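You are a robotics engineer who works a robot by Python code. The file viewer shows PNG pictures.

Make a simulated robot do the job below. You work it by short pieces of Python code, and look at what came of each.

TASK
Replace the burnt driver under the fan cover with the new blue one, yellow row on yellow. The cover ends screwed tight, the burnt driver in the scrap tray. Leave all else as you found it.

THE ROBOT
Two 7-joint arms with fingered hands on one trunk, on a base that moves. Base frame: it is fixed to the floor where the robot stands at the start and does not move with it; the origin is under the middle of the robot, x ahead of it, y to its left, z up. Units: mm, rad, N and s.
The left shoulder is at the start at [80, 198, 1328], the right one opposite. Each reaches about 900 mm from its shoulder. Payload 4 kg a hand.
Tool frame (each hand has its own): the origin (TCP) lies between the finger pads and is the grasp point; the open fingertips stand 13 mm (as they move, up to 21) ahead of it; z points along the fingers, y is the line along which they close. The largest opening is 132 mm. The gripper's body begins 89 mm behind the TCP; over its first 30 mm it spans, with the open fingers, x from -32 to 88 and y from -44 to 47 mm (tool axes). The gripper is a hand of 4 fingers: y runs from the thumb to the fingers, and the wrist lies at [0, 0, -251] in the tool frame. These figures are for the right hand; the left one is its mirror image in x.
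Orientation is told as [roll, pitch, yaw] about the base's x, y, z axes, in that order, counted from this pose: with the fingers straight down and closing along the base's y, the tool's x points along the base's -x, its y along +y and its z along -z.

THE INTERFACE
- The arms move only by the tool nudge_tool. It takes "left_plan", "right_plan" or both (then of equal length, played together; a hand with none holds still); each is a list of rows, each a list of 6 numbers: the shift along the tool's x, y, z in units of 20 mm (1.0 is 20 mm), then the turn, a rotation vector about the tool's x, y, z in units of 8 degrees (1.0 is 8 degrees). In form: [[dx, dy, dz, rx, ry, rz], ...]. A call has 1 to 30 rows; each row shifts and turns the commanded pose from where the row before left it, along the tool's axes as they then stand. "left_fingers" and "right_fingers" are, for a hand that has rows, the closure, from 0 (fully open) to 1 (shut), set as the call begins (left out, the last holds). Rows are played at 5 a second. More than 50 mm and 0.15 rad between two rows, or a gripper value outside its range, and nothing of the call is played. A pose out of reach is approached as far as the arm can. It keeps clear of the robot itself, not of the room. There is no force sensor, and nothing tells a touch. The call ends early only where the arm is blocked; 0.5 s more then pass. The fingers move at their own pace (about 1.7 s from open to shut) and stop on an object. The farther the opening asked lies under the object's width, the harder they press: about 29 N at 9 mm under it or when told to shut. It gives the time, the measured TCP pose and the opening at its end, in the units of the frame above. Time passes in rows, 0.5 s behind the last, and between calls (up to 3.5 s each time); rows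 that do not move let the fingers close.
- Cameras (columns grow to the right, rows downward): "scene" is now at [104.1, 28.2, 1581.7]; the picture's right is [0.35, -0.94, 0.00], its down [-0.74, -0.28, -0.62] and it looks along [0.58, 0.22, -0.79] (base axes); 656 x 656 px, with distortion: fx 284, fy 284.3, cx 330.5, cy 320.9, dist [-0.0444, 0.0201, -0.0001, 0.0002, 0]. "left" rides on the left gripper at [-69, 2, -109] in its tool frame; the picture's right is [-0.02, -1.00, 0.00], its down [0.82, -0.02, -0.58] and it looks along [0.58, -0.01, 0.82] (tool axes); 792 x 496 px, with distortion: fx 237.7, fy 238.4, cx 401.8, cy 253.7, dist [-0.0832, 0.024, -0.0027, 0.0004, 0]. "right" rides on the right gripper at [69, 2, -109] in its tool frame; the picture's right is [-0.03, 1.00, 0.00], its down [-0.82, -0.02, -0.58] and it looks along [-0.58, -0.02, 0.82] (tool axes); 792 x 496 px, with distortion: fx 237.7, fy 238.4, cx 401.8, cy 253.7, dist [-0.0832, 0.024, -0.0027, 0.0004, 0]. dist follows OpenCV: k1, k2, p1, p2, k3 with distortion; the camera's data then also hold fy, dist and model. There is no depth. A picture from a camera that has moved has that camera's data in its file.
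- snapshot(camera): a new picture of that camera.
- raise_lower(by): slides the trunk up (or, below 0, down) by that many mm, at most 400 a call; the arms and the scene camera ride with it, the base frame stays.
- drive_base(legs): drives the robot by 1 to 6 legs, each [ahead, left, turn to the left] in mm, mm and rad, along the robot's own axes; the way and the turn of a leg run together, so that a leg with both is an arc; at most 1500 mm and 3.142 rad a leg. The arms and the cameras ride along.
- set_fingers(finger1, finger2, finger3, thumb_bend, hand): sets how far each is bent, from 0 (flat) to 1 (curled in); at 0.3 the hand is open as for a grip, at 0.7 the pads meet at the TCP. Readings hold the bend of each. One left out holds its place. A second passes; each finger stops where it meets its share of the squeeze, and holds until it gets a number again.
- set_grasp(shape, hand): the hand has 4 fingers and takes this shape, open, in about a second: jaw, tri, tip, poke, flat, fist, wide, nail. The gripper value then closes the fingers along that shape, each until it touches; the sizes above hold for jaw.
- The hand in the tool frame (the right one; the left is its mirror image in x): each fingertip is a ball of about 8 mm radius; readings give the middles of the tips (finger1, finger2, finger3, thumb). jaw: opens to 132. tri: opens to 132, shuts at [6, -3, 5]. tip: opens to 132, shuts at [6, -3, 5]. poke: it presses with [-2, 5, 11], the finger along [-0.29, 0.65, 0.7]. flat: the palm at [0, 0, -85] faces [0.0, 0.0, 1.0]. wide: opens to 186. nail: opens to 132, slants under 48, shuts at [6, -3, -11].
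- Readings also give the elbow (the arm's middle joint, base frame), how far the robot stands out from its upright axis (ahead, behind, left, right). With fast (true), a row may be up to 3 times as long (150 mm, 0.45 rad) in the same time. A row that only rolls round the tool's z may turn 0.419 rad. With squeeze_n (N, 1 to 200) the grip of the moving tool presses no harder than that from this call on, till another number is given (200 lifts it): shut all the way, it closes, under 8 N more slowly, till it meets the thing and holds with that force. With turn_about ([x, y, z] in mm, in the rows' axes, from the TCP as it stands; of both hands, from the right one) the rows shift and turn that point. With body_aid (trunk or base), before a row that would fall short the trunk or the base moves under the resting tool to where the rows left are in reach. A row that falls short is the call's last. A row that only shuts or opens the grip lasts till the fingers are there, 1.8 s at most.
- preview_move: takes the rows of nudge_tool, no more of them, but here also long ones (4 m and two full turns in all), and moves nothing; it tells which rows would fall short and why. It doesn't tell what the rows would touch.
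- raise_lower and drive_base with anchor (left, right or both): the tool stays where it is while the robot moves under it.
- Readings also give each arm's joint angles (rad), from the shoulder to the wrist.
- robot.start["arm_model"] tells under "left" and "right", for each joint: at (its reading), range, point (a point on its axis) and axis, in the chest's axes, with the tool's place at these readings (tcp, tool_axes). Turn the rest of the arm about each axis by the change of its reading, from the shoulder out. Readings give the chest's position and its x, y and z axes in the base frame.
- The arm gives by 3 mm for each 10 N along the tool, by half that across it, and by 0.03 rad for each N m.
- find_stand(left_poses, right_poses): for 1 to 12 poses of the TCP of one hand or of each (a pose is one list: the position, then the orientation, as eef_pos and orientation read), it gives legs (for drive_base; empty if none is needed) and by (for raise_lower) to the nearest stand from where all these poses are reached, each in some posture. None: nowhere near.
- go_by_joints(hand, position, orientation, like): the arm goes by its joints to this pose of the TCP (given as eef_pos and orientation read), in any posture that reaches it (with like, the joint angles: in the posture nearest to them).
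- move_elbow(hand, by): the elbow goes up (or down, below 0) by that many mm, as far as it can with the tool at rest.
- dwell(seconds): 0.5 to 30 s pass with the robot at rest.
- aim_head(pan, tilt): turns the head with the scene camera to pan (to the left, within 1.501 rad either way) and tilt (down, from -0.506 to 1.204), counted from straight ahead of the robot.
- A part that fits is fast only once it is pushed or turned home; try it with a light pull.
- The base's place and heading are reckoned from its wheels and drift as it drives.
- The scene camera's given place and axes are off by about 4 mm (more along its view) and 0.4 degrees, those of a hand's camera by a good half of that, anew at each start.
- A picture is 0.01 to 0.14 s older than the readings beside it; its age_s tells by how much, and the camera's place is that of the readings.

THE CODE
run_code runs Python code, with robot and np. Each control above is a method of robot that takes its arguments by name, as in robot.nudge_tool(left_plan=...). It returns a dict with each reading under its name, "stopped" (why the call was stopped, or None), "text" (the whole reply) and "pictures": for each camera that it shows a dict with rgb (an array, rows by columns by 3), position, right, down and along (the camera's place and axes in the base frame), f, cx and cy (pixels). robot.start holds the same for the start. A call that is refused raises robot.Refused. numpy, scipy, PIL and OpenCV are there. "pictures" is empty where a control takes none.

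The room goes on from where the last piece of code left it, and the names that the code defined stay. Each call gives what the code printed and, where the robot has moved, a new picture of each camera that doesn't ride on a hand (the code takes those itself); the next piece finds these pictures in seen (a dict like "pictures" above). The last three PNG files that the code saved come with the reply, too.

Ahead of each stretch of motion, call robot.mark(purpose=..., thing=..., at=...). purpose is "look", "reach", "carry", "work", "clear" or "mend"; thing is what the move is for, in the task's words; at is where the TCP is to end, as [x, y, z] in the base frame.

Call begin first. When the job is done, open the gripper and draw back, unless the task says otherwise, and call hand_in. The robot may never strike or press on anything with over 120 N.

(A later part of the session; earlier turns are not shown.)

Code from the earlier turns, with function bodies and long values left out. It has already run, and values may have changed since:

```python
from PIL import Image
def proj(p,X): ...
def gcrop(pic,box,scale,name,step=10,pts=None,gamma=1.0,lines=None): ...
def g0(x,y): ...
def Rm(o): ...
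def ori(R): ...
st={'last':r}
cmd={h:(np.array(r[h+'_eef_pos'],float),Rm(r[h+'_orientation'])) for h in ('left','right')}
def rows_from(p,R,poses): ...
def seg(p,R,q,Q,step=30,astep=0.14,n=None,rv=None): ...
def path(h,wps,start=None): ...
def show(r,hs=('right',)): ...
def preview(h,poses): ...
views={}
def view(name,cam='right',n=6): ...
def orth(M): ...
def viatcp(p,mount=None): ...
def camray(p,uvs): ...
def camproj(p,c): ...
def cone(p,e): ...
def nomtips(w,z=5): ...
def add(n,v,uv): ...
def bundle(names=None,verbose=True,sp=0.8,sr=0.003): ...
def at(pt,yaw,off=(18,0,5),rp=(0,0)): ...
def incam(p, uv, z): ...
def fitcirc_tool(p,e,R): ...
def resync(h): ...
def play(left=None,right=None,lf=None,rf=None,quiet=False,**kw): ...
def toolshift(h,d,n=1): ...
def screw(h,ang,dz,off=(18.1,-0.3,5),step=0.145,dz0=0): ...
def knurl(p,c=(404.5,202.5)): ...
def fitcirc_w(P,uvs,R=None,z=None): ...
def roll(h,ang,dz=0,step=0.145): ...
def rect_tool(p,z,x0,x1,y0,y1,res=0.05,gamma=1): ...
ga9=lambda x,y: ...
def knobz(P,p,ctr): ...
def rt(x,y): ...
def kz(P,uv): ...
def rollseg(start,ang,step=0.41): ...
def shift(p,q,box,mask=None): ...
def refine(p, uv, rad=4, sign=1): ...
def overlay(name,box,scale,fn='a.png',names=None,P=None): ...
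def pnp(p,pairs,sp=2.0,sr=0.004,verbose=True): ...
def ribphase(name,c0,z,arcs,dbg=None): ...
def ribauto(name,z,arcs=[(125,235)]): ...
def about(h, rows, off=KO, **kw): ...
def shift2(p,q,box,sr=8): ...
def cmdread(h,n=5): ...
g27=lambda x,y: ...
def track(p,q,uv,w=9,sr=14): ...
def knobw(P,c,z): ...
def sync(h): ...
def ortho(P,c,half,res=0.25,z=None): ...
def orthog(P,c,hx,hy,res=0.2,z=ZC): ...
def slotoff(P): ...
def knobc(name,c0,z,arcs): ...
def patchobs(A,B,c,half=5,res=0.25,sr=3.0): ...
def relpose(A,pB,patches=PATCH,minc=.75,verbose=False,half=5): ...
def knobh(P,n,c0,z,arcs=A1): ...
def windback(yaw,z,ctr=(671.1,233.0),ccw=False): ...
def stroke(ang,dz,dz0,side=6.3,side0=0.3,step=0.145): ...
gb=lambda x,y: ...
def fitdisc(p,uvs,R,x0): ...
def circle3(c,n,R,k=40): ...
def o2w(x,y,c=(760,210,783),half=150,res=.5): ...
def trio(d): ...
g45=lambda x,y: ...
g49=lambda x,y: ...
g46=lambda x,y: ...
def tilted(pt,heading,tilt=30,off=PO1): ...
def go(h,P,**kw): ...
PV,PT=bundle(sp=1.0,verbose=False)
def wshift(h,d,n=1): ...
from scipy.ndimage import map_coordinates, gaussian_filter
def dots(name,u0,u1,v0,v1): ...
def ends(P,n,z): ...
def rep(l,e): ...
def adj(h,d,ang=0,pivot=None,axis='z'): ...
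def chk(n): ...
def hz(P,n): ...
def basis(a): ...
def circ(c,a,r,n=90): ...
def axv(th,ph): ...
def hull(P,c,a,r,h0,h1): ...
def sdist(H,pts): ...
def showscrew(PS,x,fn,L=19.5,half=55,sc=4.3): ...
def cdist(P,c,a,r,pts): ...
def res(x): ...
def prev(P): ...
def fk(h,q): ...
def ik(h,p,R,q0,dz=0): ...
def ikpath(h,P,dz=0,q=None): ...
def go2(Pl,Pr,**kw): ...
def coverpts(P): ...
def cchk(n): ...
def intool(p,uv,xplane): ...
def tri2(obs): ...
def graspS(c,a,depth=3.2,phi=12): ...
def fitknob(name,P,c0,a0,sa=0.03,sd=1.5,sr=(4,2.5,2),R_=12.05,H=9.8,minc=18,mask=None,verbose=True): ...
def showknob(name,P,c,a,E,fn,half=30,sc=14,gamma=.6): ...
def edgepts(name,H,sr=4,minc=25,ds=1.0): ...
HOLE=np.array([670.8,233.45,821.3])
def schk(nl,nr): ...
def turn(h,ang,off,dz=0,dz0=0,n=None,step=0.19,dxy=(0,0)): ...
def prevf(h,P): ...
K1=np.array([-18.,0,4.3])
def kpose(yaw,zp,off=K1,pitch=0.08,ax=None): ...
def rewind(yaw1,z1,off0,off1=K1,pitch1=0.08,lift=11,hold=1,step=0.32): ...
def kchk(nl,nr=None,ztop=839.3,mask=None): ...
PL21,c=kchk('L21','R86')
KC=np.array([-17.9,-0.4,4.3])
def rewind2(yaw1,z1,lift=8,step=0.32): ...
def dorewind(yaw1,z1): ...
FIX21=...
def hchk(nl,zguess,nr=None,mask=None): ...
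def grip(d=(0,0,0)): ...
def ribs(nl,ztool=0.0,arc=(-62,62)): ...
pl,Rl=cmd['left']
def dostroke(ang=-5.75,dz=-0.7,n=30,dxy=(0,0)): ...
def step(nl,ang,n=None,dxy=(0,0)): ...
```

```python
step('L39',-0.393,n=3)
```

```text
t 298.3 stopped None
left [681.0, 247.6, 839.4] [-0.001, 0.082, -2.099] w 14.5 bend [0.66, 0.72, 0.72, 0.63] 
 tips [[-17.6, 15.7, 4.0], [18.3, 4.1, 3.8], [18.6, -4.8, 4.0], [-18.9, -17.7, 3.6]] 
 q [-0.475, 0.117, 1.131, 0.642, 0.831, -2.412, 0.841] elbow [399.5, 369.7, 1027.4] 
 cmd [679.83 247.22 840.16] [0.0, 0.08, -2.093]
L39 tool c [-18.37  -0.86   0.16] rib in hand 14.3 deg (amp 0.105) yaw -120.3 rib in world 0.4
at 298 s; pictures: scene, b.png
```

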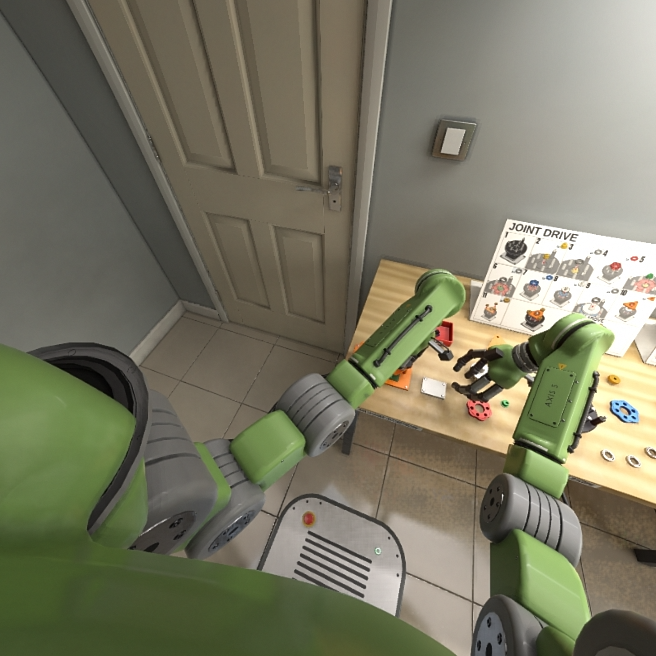

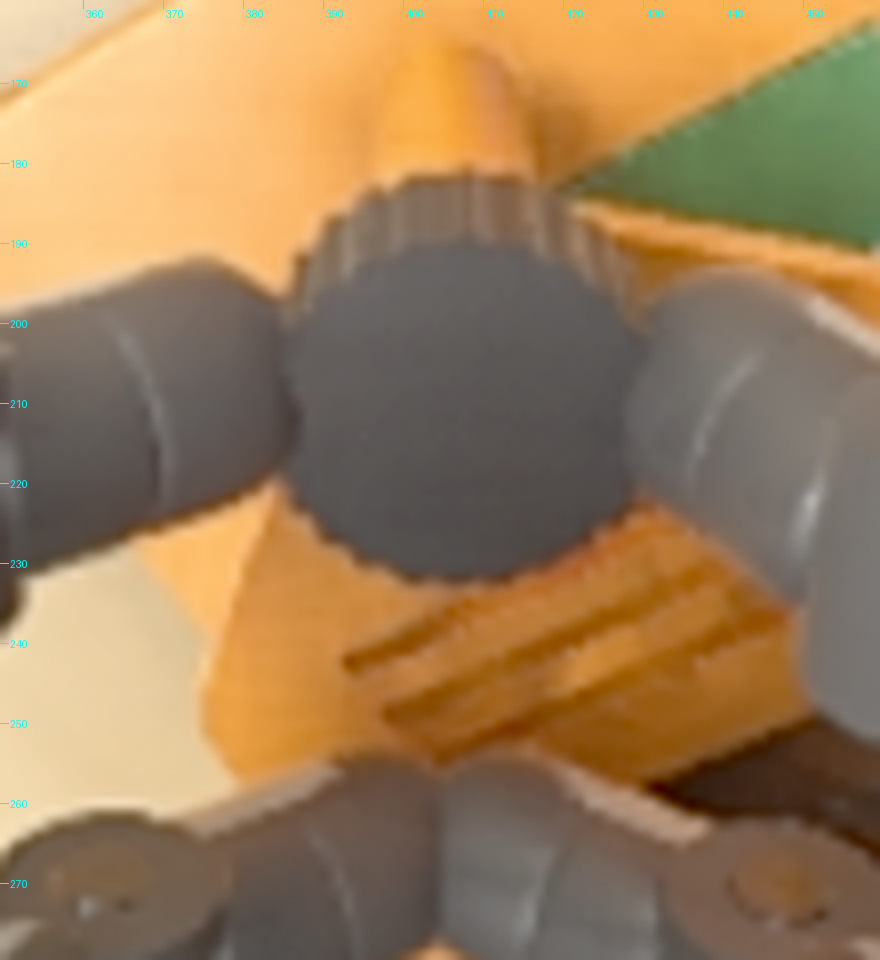

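```python
step('L40',-1.44)
```

```text
t 300.3 stopped None
left [687.4, 224.7, 839.8] [-0.006, 0.08, 2.749] w 14.4 bend [0.65, 0.72, 0.72, 0.63] 
 tips [[-17.6, 15.7, 4.0], [18.3, 4.1, 3.8], [18.6, -4.8, 4.0], [-18.7, -16.3, 3.9]] 
 q [-0.475, 0.162, 0.929, 0.89, 0.923, -2.436, -0.553] elbow [403.6, 365.6, 1006.1] 
 cmd [686.77 225.2  839.97] [0.0, 0.08, 2.75]
L40 tool c [-18.38  -0.65   0.14] rib in hand 10.2 deg (amp 0.110) yaw 157.5 rib in world 12.3
at 300 s; pictures: scene, b.png
```

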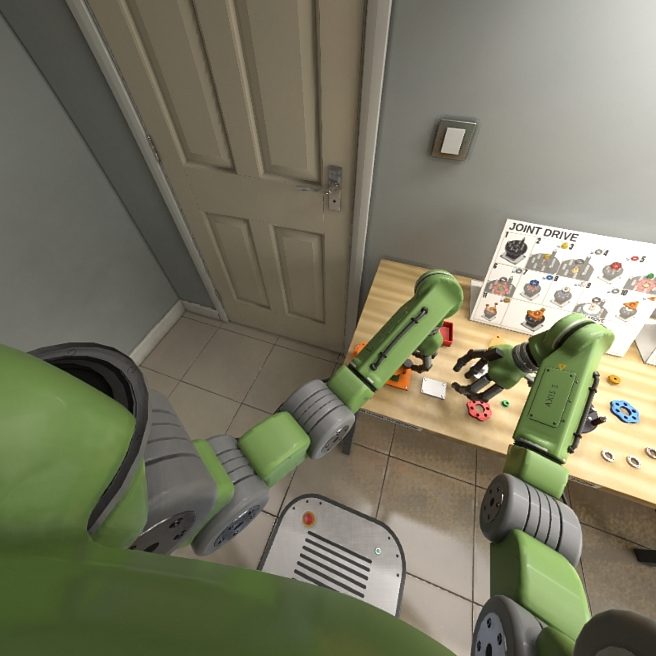

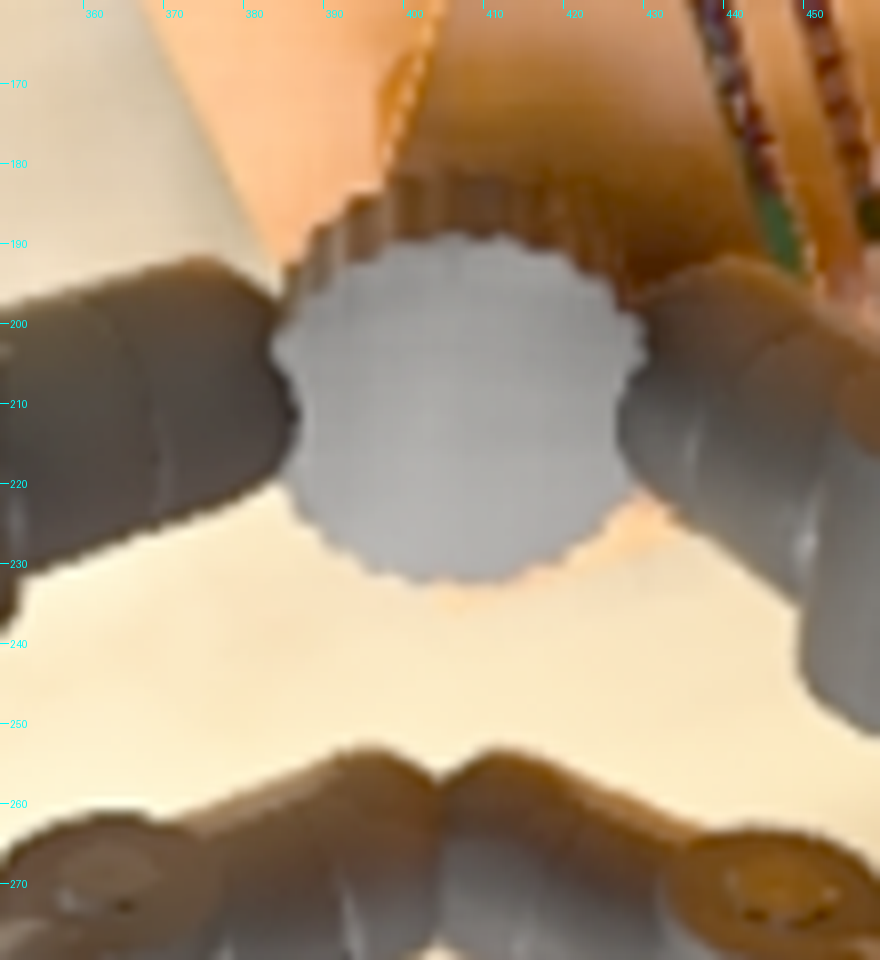

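```python
step('L41',-0.393,n=3)
```

```text
t 301.4 stopped None
left [683.3, 220.1, 839.0] [-0.004, 0.078, 2.357] w 14.4 bend [0.65, 0.72, 0.72, 0.63] 
 tips [[-18.3, 16.6, 5.3], [18.3, 4.1, 3.8], [18.6, -4.8, 4.0], [-18.7, -16.3, 3.9]] 
 q [-0.473, 0.178, 0.887, 0.93, 0.983, -2.471, -0.908] elbow [403.3, 367.3, 996.5] 
 cmd [682.85 219.61 839.92] [0.0, 0.08, 2.357]
L41 tool c [-18.5   -0.67   0.2 ] rib in hand 9.3 deg (amp 0.121) yaw 135.0 rib in world 5.8
at 301 s; pictures: scene, b.png
```

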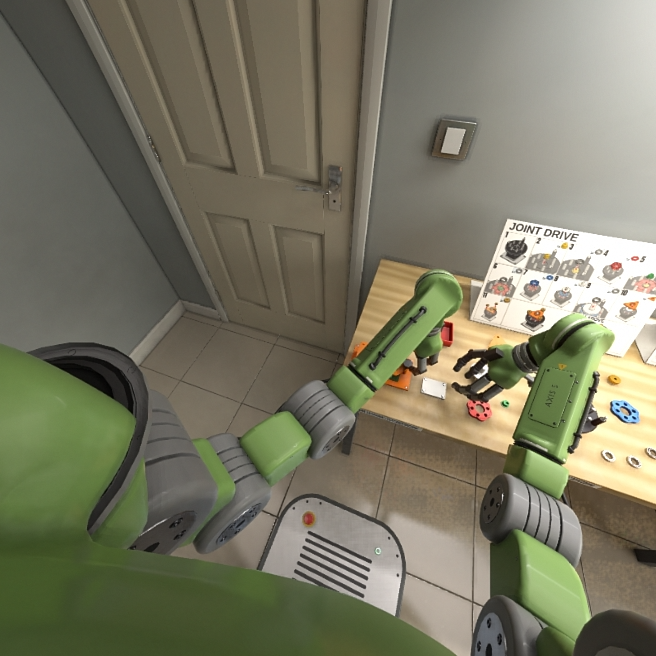

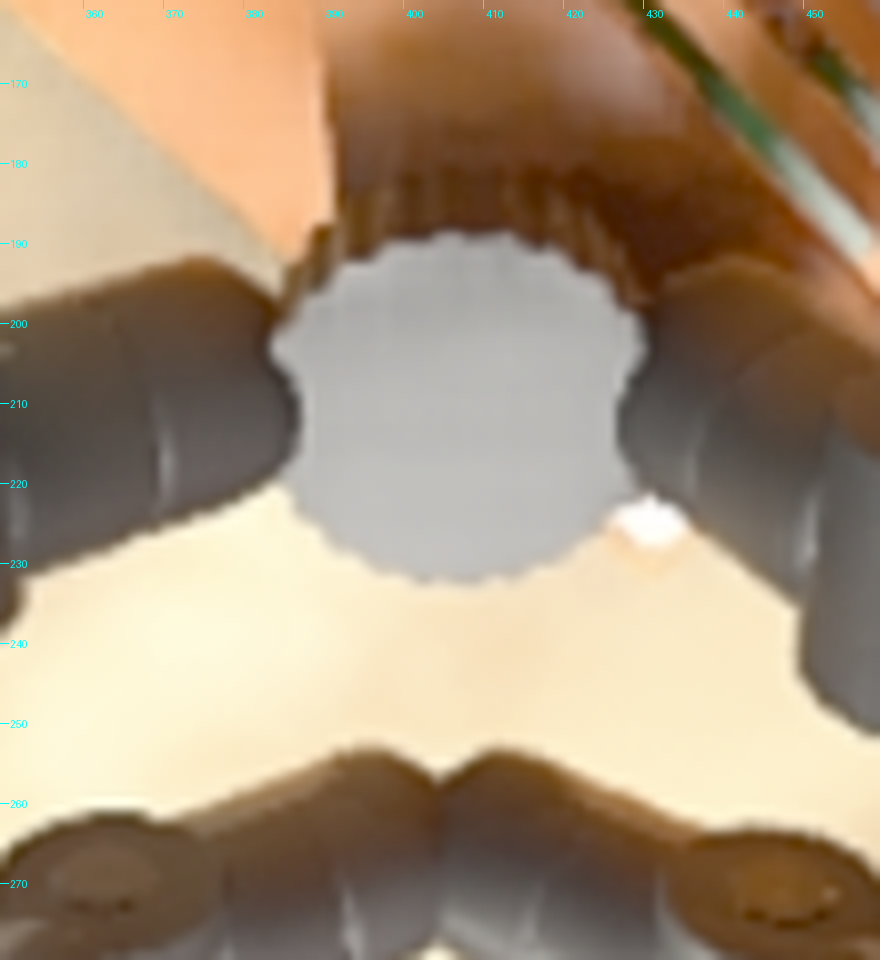

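```python
p=view('R90',n=32)
PRx=viatcp(p); hp=proj(PRx,HOLE)[0]; d=np.array([400.2,290.25])-hp; print(hp,d)
def scr_lines(ztop):
    c=np.array([670.9,233.3,ztop]); a=np.array([0,0,1.])
    return [np.r_[l,l[:1]]+d for l in [hull(PRx,c,a,12.1,0,9.75),hull(PRx,c,a,5,9.75,14.75)]]
gcrop(p,(378,280,424,316),20,'a.png',step=5,gamma=0.55)
gcrop(p,(378,280,424,316),20,'b.png',step=5,gamma=0.55,lines=scr_lines(836.05))
gcrop(views['R84'],(378,280,424,316),20,'c.png',step=5,gamma=0.55,lines=scr_lines(839.35))
```

```text
[399.74 290.62] [ 0.46 -0.37]
at 301 s; pictures: a.png, b.png, c.png
```

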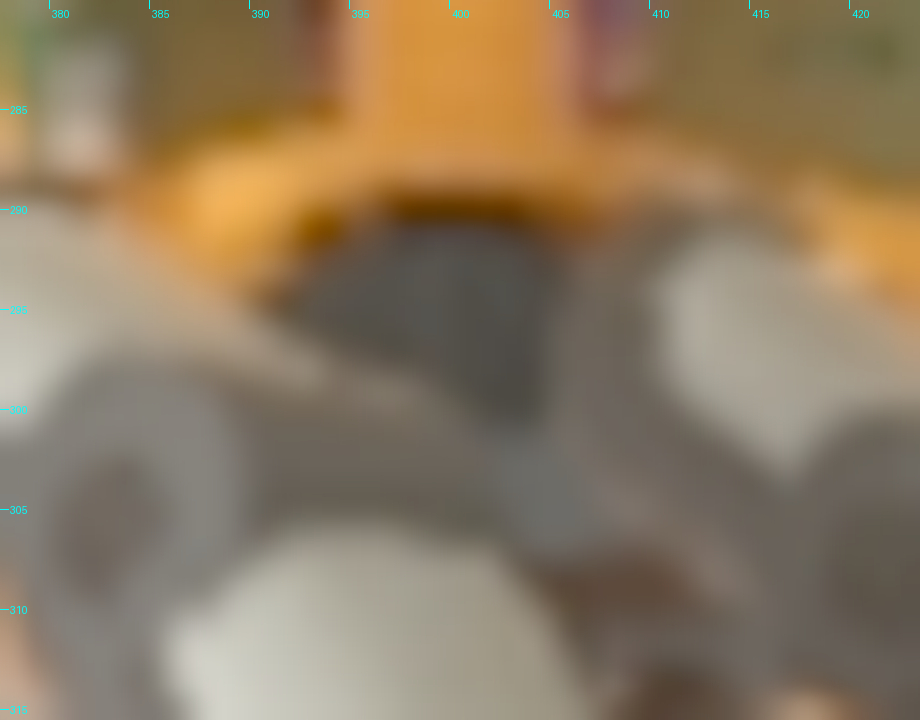

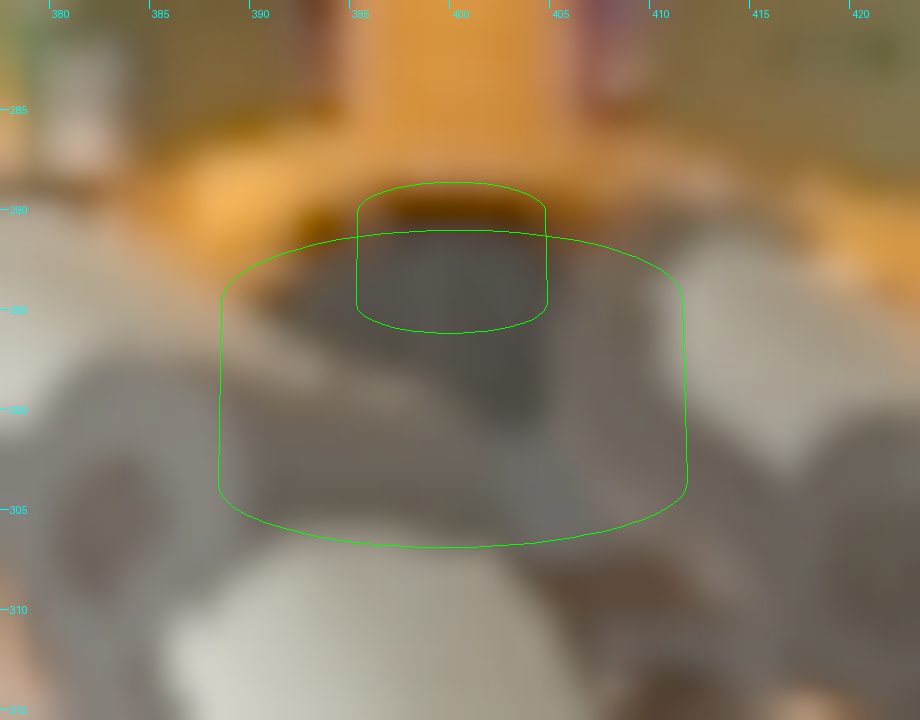

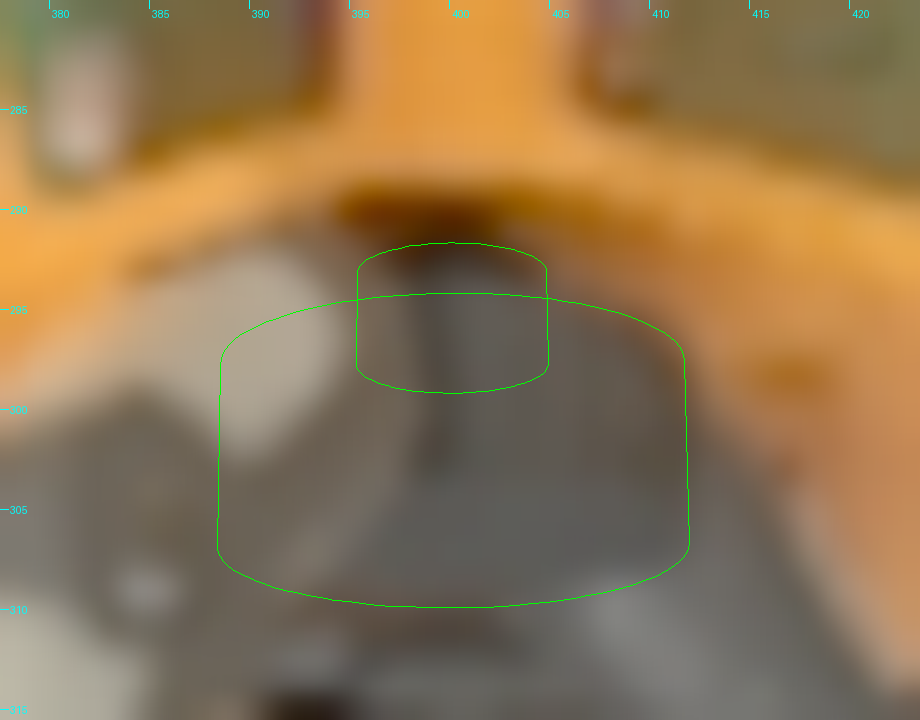

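```python
step('L42',-1.833)
p=view('R91',n=32); gcrop(p,(378,280,424,316),20,'a.png',step=5,gamma=0.55,lines=scr_lines(836.05))
```

```text
t 303.9 stopped None
left [656.0, 225.6, 839.0] [0.002, 0.081, 0.526] w 14.5 bend [0.65, 0.72, 0.72, 0.63] 
 tips [[-18.3, 16.6, 5.3], [18.3, 4.1, 3.8], [18.6, -4.8, 4.0], [-18.7, -16.3, 3.9]] 
 q [-0.463, 0.215, 0.813, 0.949, 1.239, -2.719, -2.525] elbow [407.1, 371.0, 1003.6] 
 cmd [655.4  223.84 839.69] [0.0, 0.08, 0.524]
L42 tool c [-16.62  -0.4   -0.6 ] rib in hand 0.5 deg (amp 0.158) yaw 30.1 rib in world 14.6
at 304 s; pictures: scene, b.png, a.png
```

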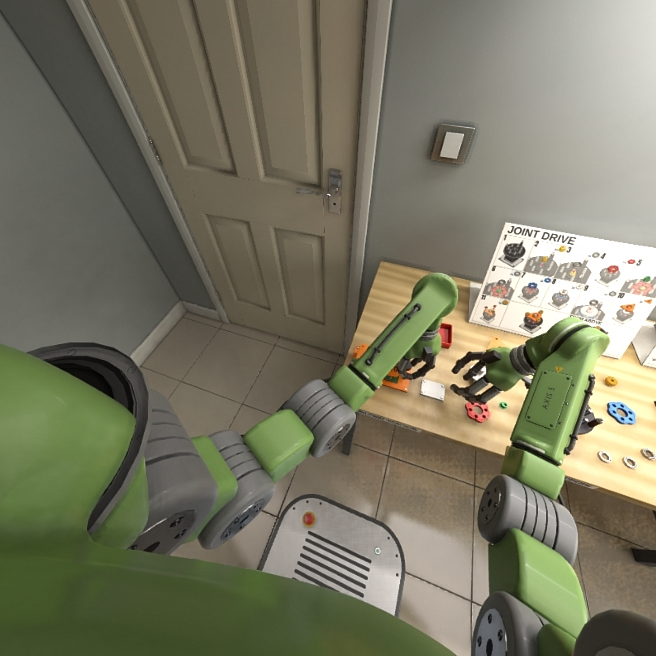

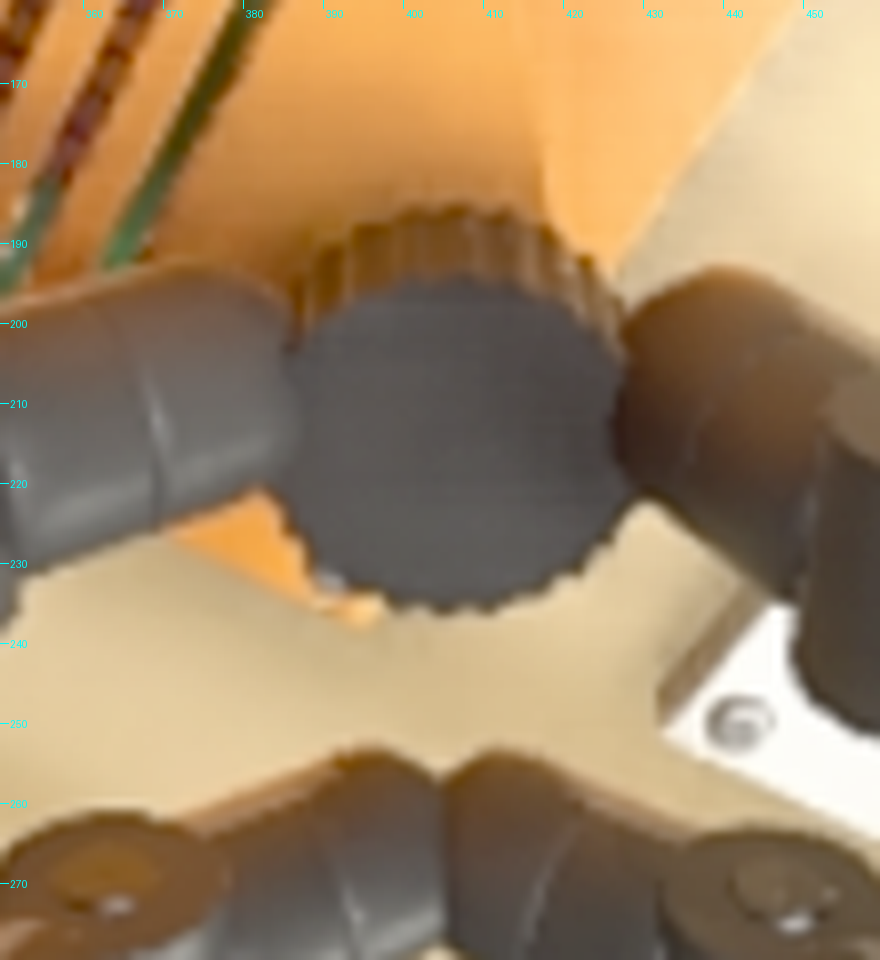

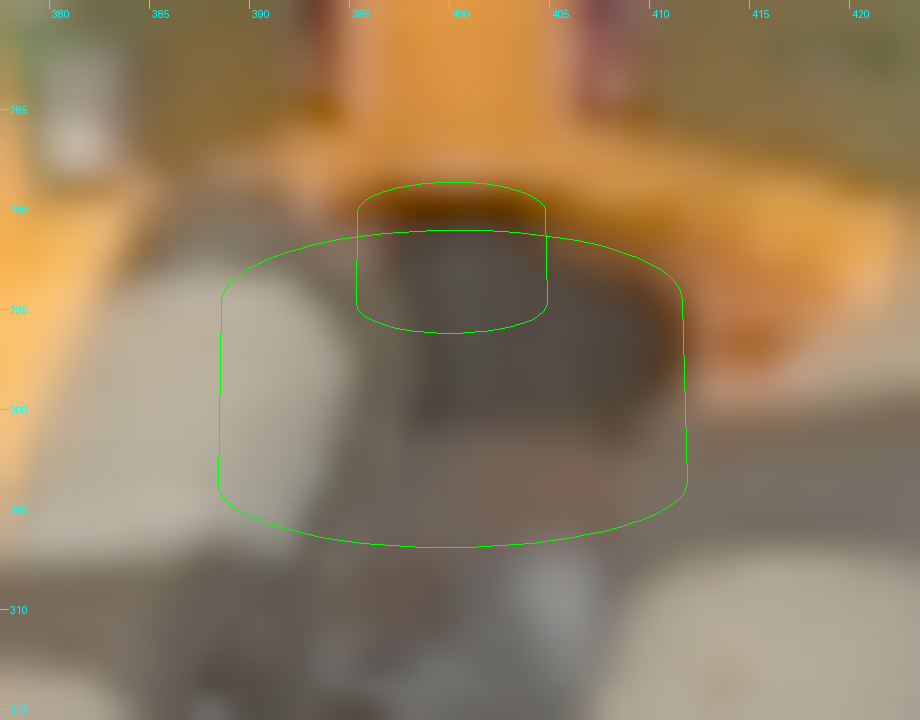

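```python
step('L43',-0.393,n=3)
```

```text
t 305.0 stopped None
left [658.1, 233.2, 839.2] [-0.001, 0.076, 0.139] w 14.1 bend [0.67, 0.72, 0.72, 0.63] 
 tips [[-17.6, 15.2, 3.6], [18.3, 4.1, 3.8], [18.6, -4.8, 4.0], [-20.2, -16.7, 4.0]] 
 q [-0.464, 0.225, 0.777, 0.993, 1.302, -2.82, -2.829] elbow [410.9, 367.3, 1000.2] 
 cmd [653.35 230.36 839.64] [0.0, 0.08, 0.131]
L43 tool c [-16.1   -0.64  -0.93] rib in hand 0.1 deg (amp 0.090) yaw 8.0 rib in world 7.8
at 305 s; pictures: scene, b.png
```

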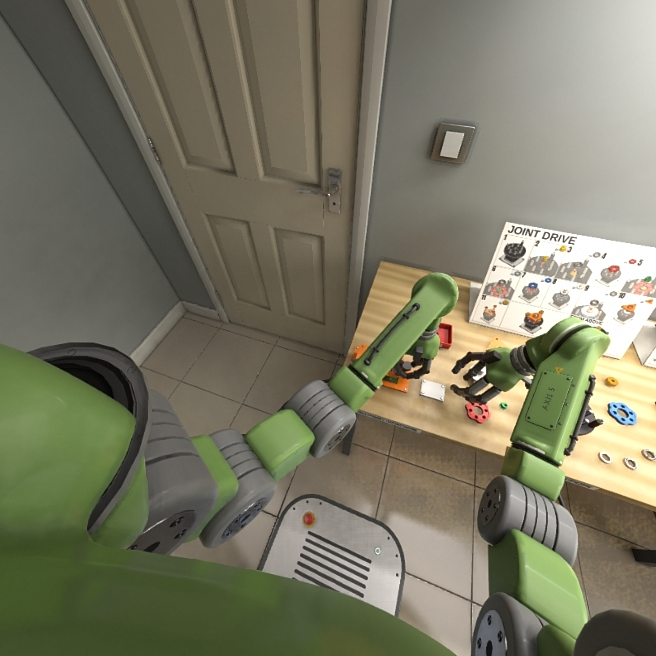

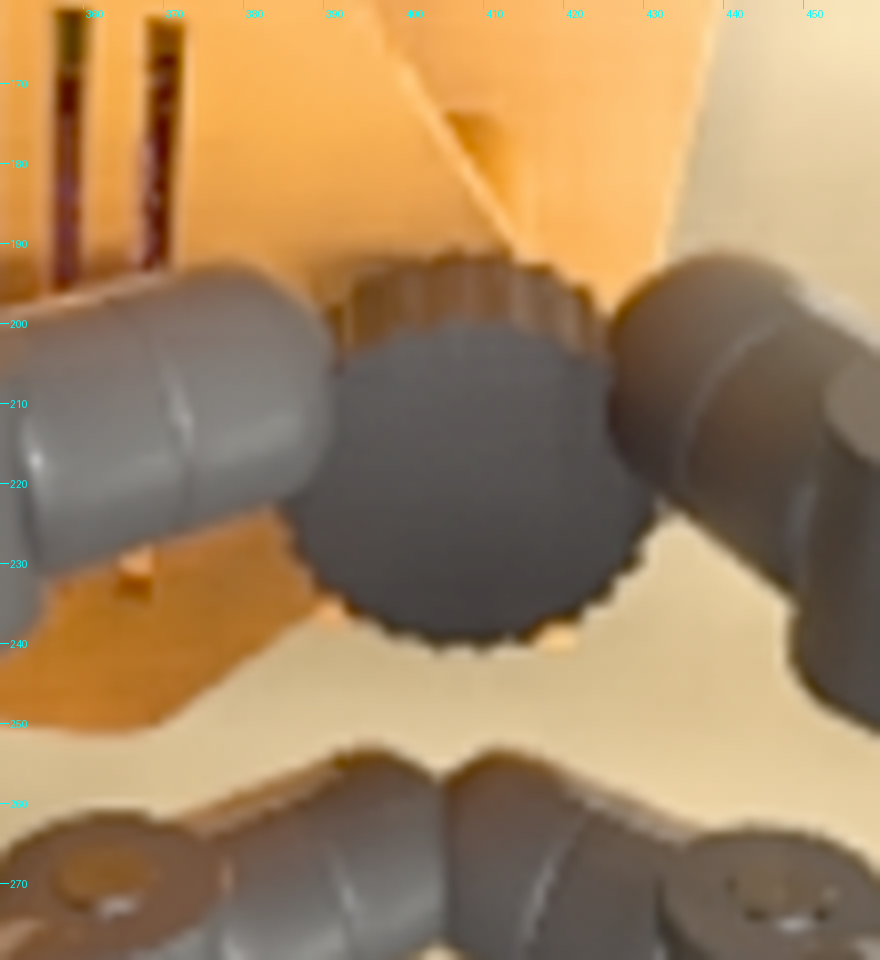

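```python
def ribs(nl,ztool=0.0,arc=(-62,62),c0=(-18,-0.2)):
    p=views[nl]; q=dict(p); q['tcp']=np.zeros(3); q['R']=np.eye(3); P=viatcp(q)   # tool frame
    a0=np.array([0.08,0,-1.]); a0/=np.linalg.norm(a0); u0=proj(P,[c0[0],c0[1],ztool])[0][0]
    c,a,E=fitknob(nl,P,np.array([c0[0],c0[1],ztool]),a0,minc=5,sd=0.1,sa=.002,mask=lambda u,v:abs(u-u0)<17,verbose=False)
    ex=np.array([1,0,0.08]); ex/=np.linalg.norm(ex); ey=np.array([0,1.,0])
    g=p['rgb'].astype(float); g=g[...,0]*.6+g[...,1]*.4
    th=np.radians(np.arange(arc[0],arc[1],.5)); rr=np.arange(10.8,13.4,.1)
    def samp(th,r,h):
        X=c-a*h+r*(np.outer(np.cos(th),ex)+np.outer(np.sin(th),ey)); U=proj(P,X); return map_coordinates(g,[U[:,1],U[:,0]],order=3)
    S=np.array([samp(th,r,0) for r in rr]); lo=S[:3].mean(0); hi=S[-3:].mean(0)
    from scipy.ndimage import gaussian_filter1d as gf
    lo=gf(lo,20); hi=gf(hi,20); f=((hi-S)/(np.maximum(hi-lo,8))).sum(0)*.1; f=f-gf(f,24); w=np.hanning(len(th))*np.clip((hi-lo)/60,0,1)
    z=np.sum(f*w*np.exp(24j*th))/w.sum()
    ph=np.degrees(np.angle(z))/24
    yaw=np.degrees(ori(p['R'])[2])
    print(nl,'tool c',np.round(c,2),'rib in hand %.1f deg (amp %.3f)'%(ph%15,abs(z)),'yaw %.1f'%yaw,'rib in world %.1f'%((yaw-ph)%15))
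    return P,c,a,E
ribs('L42',c0=(-16.4,-.4)); o=ribs('L43',c0=(-12.8,-.8)); showknob('L43',*o,'b.png',half=45,sc=9)
p=view('L44','left',n=16); PL44=relpose(PL21,p,FIX21,verbose=True)
c,a,E=fitknob('L44',PL44,np.array([671.3,232.7,836.4]),np.array([0,0,1.]),minc=6,sd=0.1,sa=.002,mask=lambda u,v:abs(u-407)<17)
o=PL44['position']; d=c-o; print(o+d*(671.2-o[0])/d[0])
print(st['last']['text'])
```

```text
L42 tool c [-16.36  -0.45  -0.03] rib in hand 0.7 deg (amp 0.158) yaw 30.1 rib in world 14.5
L43 tool c [-13.37  -1.52   0.32] rib in hand 7.6 deg (amp 0.133) yaw 8.0 rib in world 0.4
pnp tcp [657.94 232.44 838.76] [0.0024, 0.0666, 0.1384] corr [-0.16 -0.76 -0.44] res [4.9  0.26 0.47 0.41 0.7  0.27 0.54 0.13 0.43 0.5  0.11 0.96 0.43 0.54 0.53 0.1 ]
L44 n 71 rms 0.39 c [670.89 232.71 836.66] a [0. 0. 1.] tool c [-12.98  -1.53   1.24] tool a [ 0.07  0.   -1.  ]
[671.2  232.77 837.18]
clock: 305.0
left_eef_pos: [658.1, 233.2, 839.2]
left_orientation: [-0.001, 0.076, 0.139]
left_grip_width: 14.1
left_shape: jaw
left_bend: [0.67, 0.72, 0.72, 0.63]
left_fingertips: [[-17.6, 15.2, 3.6], [18.3, 4.1, 3.8], [18.6, -4.8, 4.0], [-20.2, -16.7, 4.0]]
left_joint angles: [-0.464, 0.225, 0.777, 0.993, 1.302, -2.82, -2.829]
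left_elbow: [410.9, 367.3, 1000.2]
right_eef_pos: [668.5, 96.7, 839.4]
right_orientation: [-0.004, -0.475, 1.597]
right_grip_width: 31.7
right_shape: jaw
right_bend: [0.61, 0.61, 0.61, 0.6]
right_fingertips: [[18.1, 24.2, 5.7], [-18.0, 22.8, 5.4], [-17.8, -23.2, 5.5], [18.6, -23.7, 5.1]]
right_joint angles: [0.176, -0.028, 0.906, 1.107, 2.491, 2.726, -1.154]
right_elbow: [375.3, 36.7, 978.3]
left joints allow a turn about the tool's z of: [0.175, -6.283]
trunk travel left (down, up): [-634.0, 206.0]
robot x, y, heading: [156.1, 263.8, -0.004]
stands out: [611.0, 275.0, 288.0, 333.0]
chest position: [157.7, 259.9, 1223.3]
chest axes: [[1.0, -0.0043, -0.0052], [0.0043, 1.0, 0.0007], [0.0052, -0.0007, 1.0]]
head pan, tilt: [0.36, 0.901]
at 305 s; pictures: b.png
```

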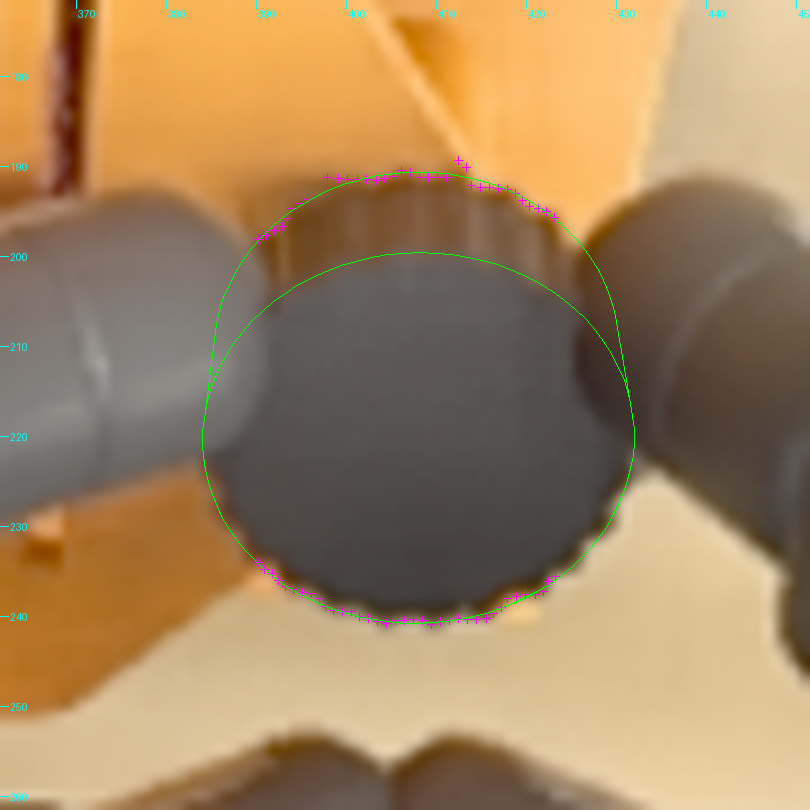

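```python
pl,Rl=cmd['left']
robot.mark(purpose="clear",thing="cover screw",at=[float(pl[0]),float(pl[1]),float(pl[2]+16)])
r=go('left',[(pl,Rl),(pl+np.array([0,0,4]),Rl),(pl+np.array([0,1,16]),Rl)],lf=0.68)
p=view('L45','left',n=16); PL45=relpose(PL21,p,FIX21,verbose=True)
c,a,E=fitknob('L45',PL45,np.array([671.3,232.7,836.4]),np.array([0,0,1.]),minc=6,sd=0.1,sa=.002)
o=PL45['position']; d=c-o; print('on axis',o+d*(671.2-o[0])/d[0])
gcrop(p,(140,40,580,300),2.3,'c.png',step=40,gamma=0.8)
p=view('R92',n=32); gcrop(p,(378,280,424,316),20,'a.png',step=5,gamma=0.55,lines=scr_lines(836.05)); gcrop(p,(365,255,440,325),13,'b.png',step=5,gamma=0.6)
```

```text
t 307.1 stopped None
left [652.0, 232.8, 854.3] [0.002, 0.077, 0.13] w 43.4 bend [0.58, 0.57, 0.57, 0.57] 
 tips [[-18.3, 29.3, 5.2], [17.6, 29.2, 4.6], [18.0, -29.0, 4.6], [-18.9, -29.2, 4.2]] 
 q [-0.464, 0.194, 0.885, 0.923, 1.356, -2.875, -2.786] elbow [409.7, 367.1, 1011.7] 
 cmd [653.35 231.36 855.64] [0.0, 0.08, 0.131]
pnp tcp [652.8  232.87 854.49] [0.0029, 0.0813, 0.1349] corr [0.8  0.07 0.19] res [0.16 1.25 0.06 0.21 0.29 0.23 0.22 0.16 0.07 0.64 1.72 0.12 0.07 0.32 0.38]
L45 n 146 rms 0.45 c [671.44 232.71 837.11] a [-0.  0.  1.] tool c [-19.8   -2.72  15.81] tool a [ 0.08  0.   -1.  ]
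on axis [671.2  232.65 836.62]
Traceback (most recent call last):
  File "code185", line 8, in <module>
    p=view('R92',n=32); gcrop(p,(378,280,424,316),20,'a.png',step=5,gamma=0.55,lines=scr_lines(836.05)); gcrop(p,(365,255,440,325),13,'b.png',step=5,gamma=0.6)
                                                                                     ~~~~~~~~~^^^^^^^^
  File "code181", line 5, in scr_lines
    return [np.r_[l,l[:1]]+d for l in [hull(PRx,c,a,12.1,0,9.75),hull(PRx,c,a,5,9.75,14.75)]]
            ~~~~~~~~~~~~~~^~
ValueError: operands could not be broadcast together with shapes (93,2) (3,)
at 307 s; pictures: scene, c.png
```

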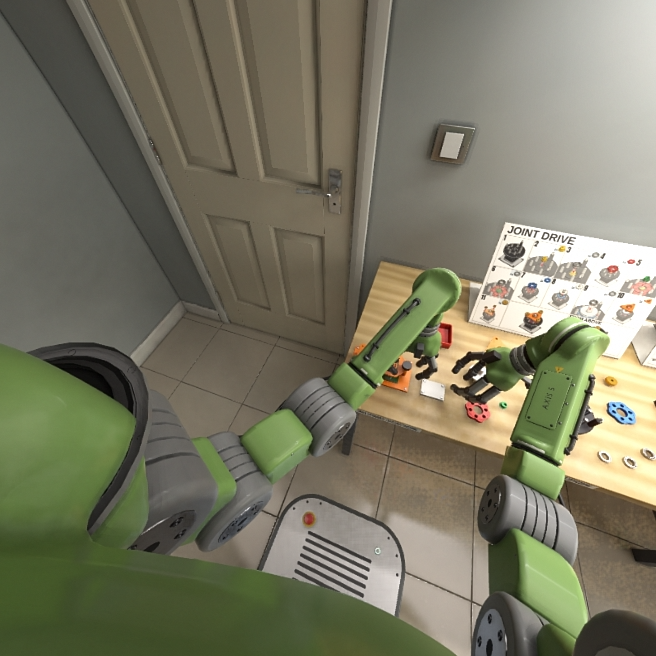

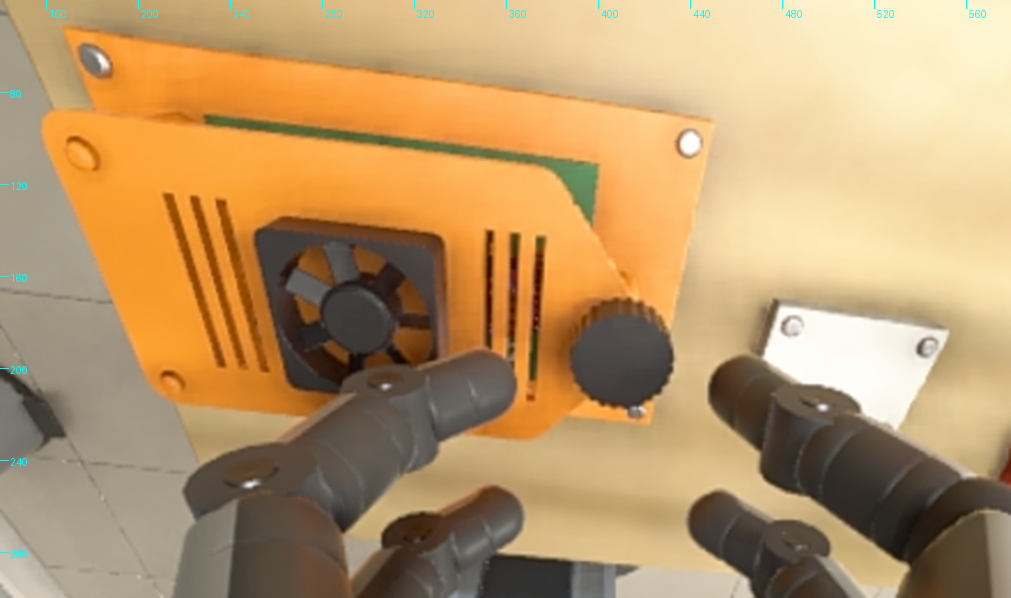

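```python
DPX=np.array([0.46,-0.37])
def scr_lines(ztop):
    c=np.array([670.9,233.3,ztop]); a=np.array([0,0,1.])
    return [np.r_[l,l[:1]]+DPX for l in [hull(PRx,c,a,12.1,0,9.75),hull(PRx,c,a,5,9.75,14.75)]]
p=views['R92']; gcrop(p,(378,280,424,316),20,'a.png',step=5,gamma=0.55,lines=scr_lines(836.05)); gcrop(p,(365,255,440,325),13,'b.png',step=5,gamma=0.6)
ims=[]; RY={}
for k in ['R1','R2','R4','R7','R9b','R13']:
    P_=PV[k]; print(k,np.round(P_['position']),np.round(ori(P_['R']),2))
    try:
        c,a,E=fitknob(k,P_,np.array([670.9,233.3,836.0]),np.array([0,0,1.]),minc=8,sd=0.1,sa=.002,sr=(3,2,1.5),verbose=False)
        RY[k]=(P_['position'],(c-P_['position'])/np.linalg.norm(c-P_['position']))
        o,d=RY[k]; t=((np.array([670.9,233.25])-o[:2])@d[:2])/(d[:2]@d[:2]); print('   nearest to axis',np.round(o+t*d,2),len(E))
        showknob(k,P_,c,a,E,'/tmp/t.png',half=32,sc=5); ims.append(Image.open('/tmp/t.png').copy())
    except Exception as e: print(e)
W=Image.new('RGB',(320*3,640))
for i,im in enumerate(ims): W.paste(im,((i%3)*320,(i//3)*320))
W.save('c.png')
```

```text
R1 [ 589.  260. 1044.] [-0.  0. -0.]
   nearest to axis [670.88 233.18 837.1 ] 88
R2 [ 664.  296. 1001.] [ 0.   -0.   -1.55]
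   nearest to axis [670.68 233.23 837.22] 101
R4 [693. 273. 971.] [ 0.  -0.  -2.1]
   nearest to axis [670.75 233.33 837.42] 129
R7 [685. 277. 940.] [ 0.    0.   -1.93]
   nearest to axis [670.64 233.33 837.83] 143
R9b [636. 243. 942.] [ 0.   -0.01 -0.37]
   nearest to axis [670.74 232.69 838.45] 84
R13 [608. 242. 940.] [-0.    0.01 -0.18]
   nearest to axis [670.81 232.62 837.54] 10
at 307 s; pictures: b.png, t.png, c.png
```

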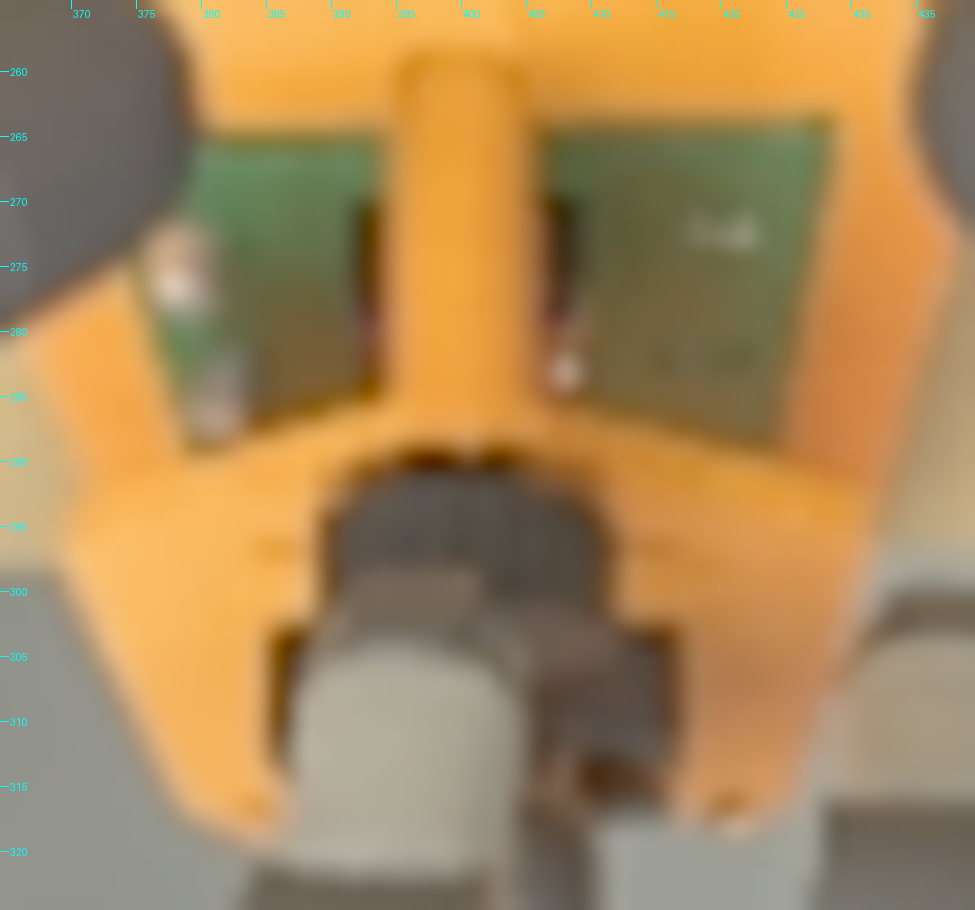

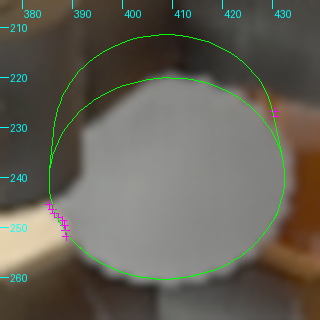

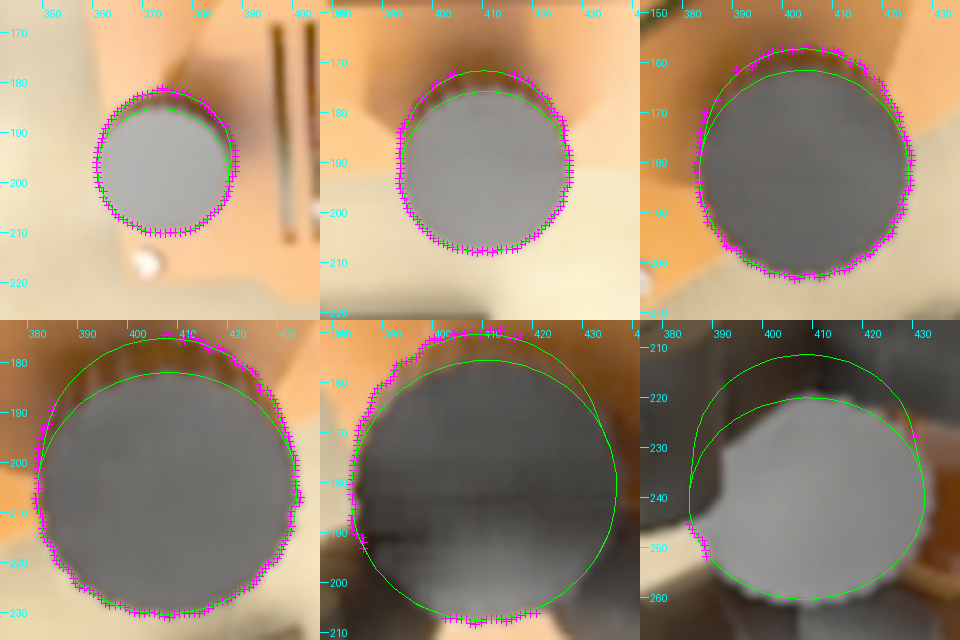

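```python
pl,Rl=cmd['left']
qk,Qk=kpose(0.95,834.6,ax=(670.9,232.6))
c0=pl+Rl@K1; c1=qk+Qk@K1; P=[]
for i,(t,k) in enumerate([(.3,.1),(.6,.3),(.9,.6),(1,.85),(1,1)]):
    Q=Rm([0,0.08,0.131+(0.95-0.131)*t]); P.append((c0+(c1-c0)*k-Q@K1,Q))
t=prevf('left',P); print(t)
robot.mark(purpose="reach",thing="cover screw",at=[float(v) for v in qk])
if t.startswith('every'): r=play(left=P,lf=0.75,fast=True)
view('L46','left',n=12); o=ribs('L46',ztool=0.8); showknob('L46',*o,'b.png',half=55,sc=8)
```

```text
every row is in reach
left fingertips at the last pose, as now bent (base frame): [[647.0, 250.0, 833.0], [626.0, 221.0, 835.0], [673.0, 187.0, 836.0], [695.0, 217.0, 833.0]]
t 308.3 stopped None
left [659.5, 218.9, 839.9] [-0.005, 0.079, 0.949] w 32.4 bend [0.6, 0.6, 0.6, 0.6] 
 tips [[-17.7, 24.0, 4.8], [18.1, 25.0, 4.6], [17.8, -23.5, 5.3], [-19.3, -23.5, 5.3]] 
 q [-0.464, 0.164, 0.909, 0.883, 1.122, -2.567, -2.225] elbow [401.3, 372.6, 1008.5] 
 cmd [660.66 218.28 840.32] [0.0, 0.08, 0.95]
L46 tool c [-17.96  -0.75   0.68] rib in hand 7.9 deg (amp 0.103) yaw 54.4 rib in world 1.5
at 308 s; pictures: scene, b.png
```

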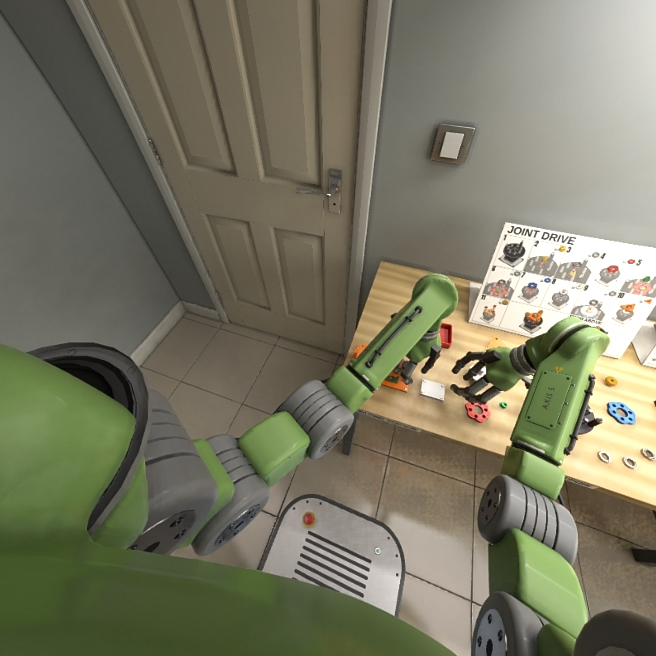

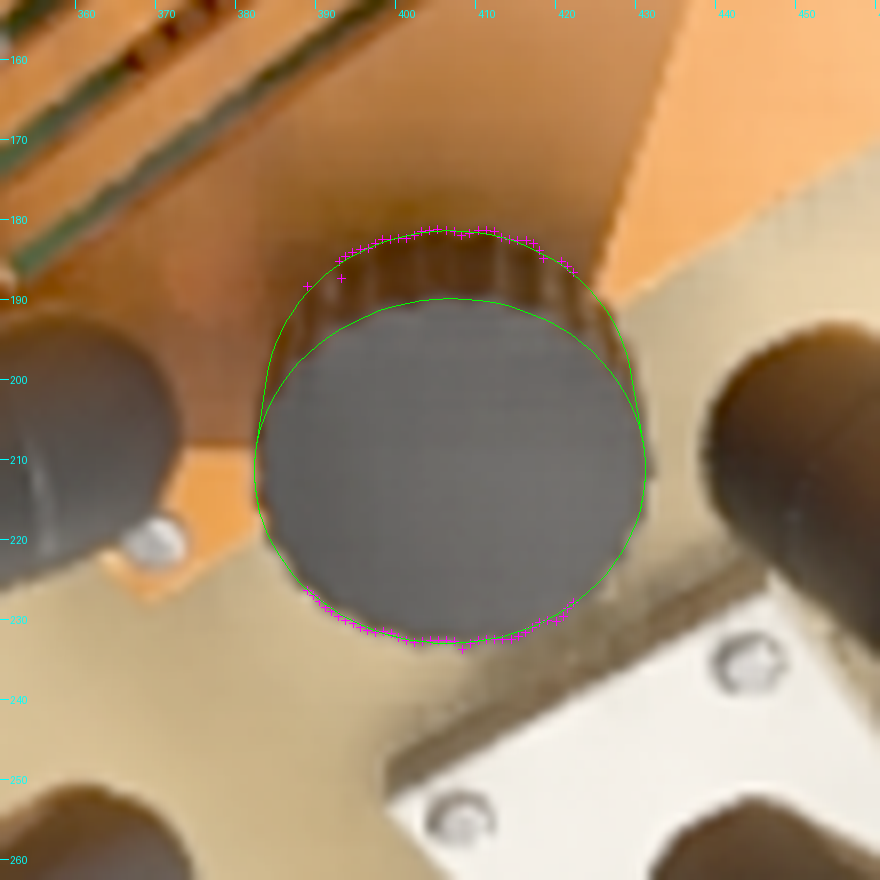

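```python
pl,Rl=cmd['left']
if grip(Rl@np.array([0,-0.4,0])):
    view('L47','left',n=12); ribs('L47',ztool=.5)
    P=[cmd['left']]*3+turn('left',-0.393,KC,n=4)
    robot.mark(purpose="work",thing="cover screw",at=[float(v) for v in P[-1][0]])
    r=go('left',P)
    p=view('L48','left',n=12); o=ribs('L48',ztool=.3); showknob('L48',*o,'b.png',half=55,sc=8)
```

```text
tips [[-18.1, 18.7, 5.6], [17.9, 6.1, 3.7], [17.8, -3.9, 5.1], [-19.1, -18.6, 4.5]]
L47 tool c [-18.06  -0.01   0.47] rib in hand 8.7 deg (amp 0.139) yaw 54.2 rib in world 0.5
t 311.7 stopped None
left [656.9, 223.8, 838.1] [-0.001, 0.073, 0.563] w 14.9 bend [0.65, 0.72, 0.72, 0.64] 
 tips [[-17.4, 17.3, 3.4], [18.1, 4.9, 3.7], [17.4, -3.1, 4.3], [-19.2, -15.8, 4.8]] 
 q [-0.466, 0.192, 0.862, 0.909, 1.18, -2.656, -2.543] elbow [407.5, 369.7, 1009.1] 
 cmd [656.43 223.14 840.32] [0.0, 0.08, 0.557]
L48 tool c [-17.95  -2.99   0.2 ] rib in hand 7.2 deg (amp 0.187) yaw 32.3 rib in world 10.0
at 312 s; pictures: scene, b.png
```

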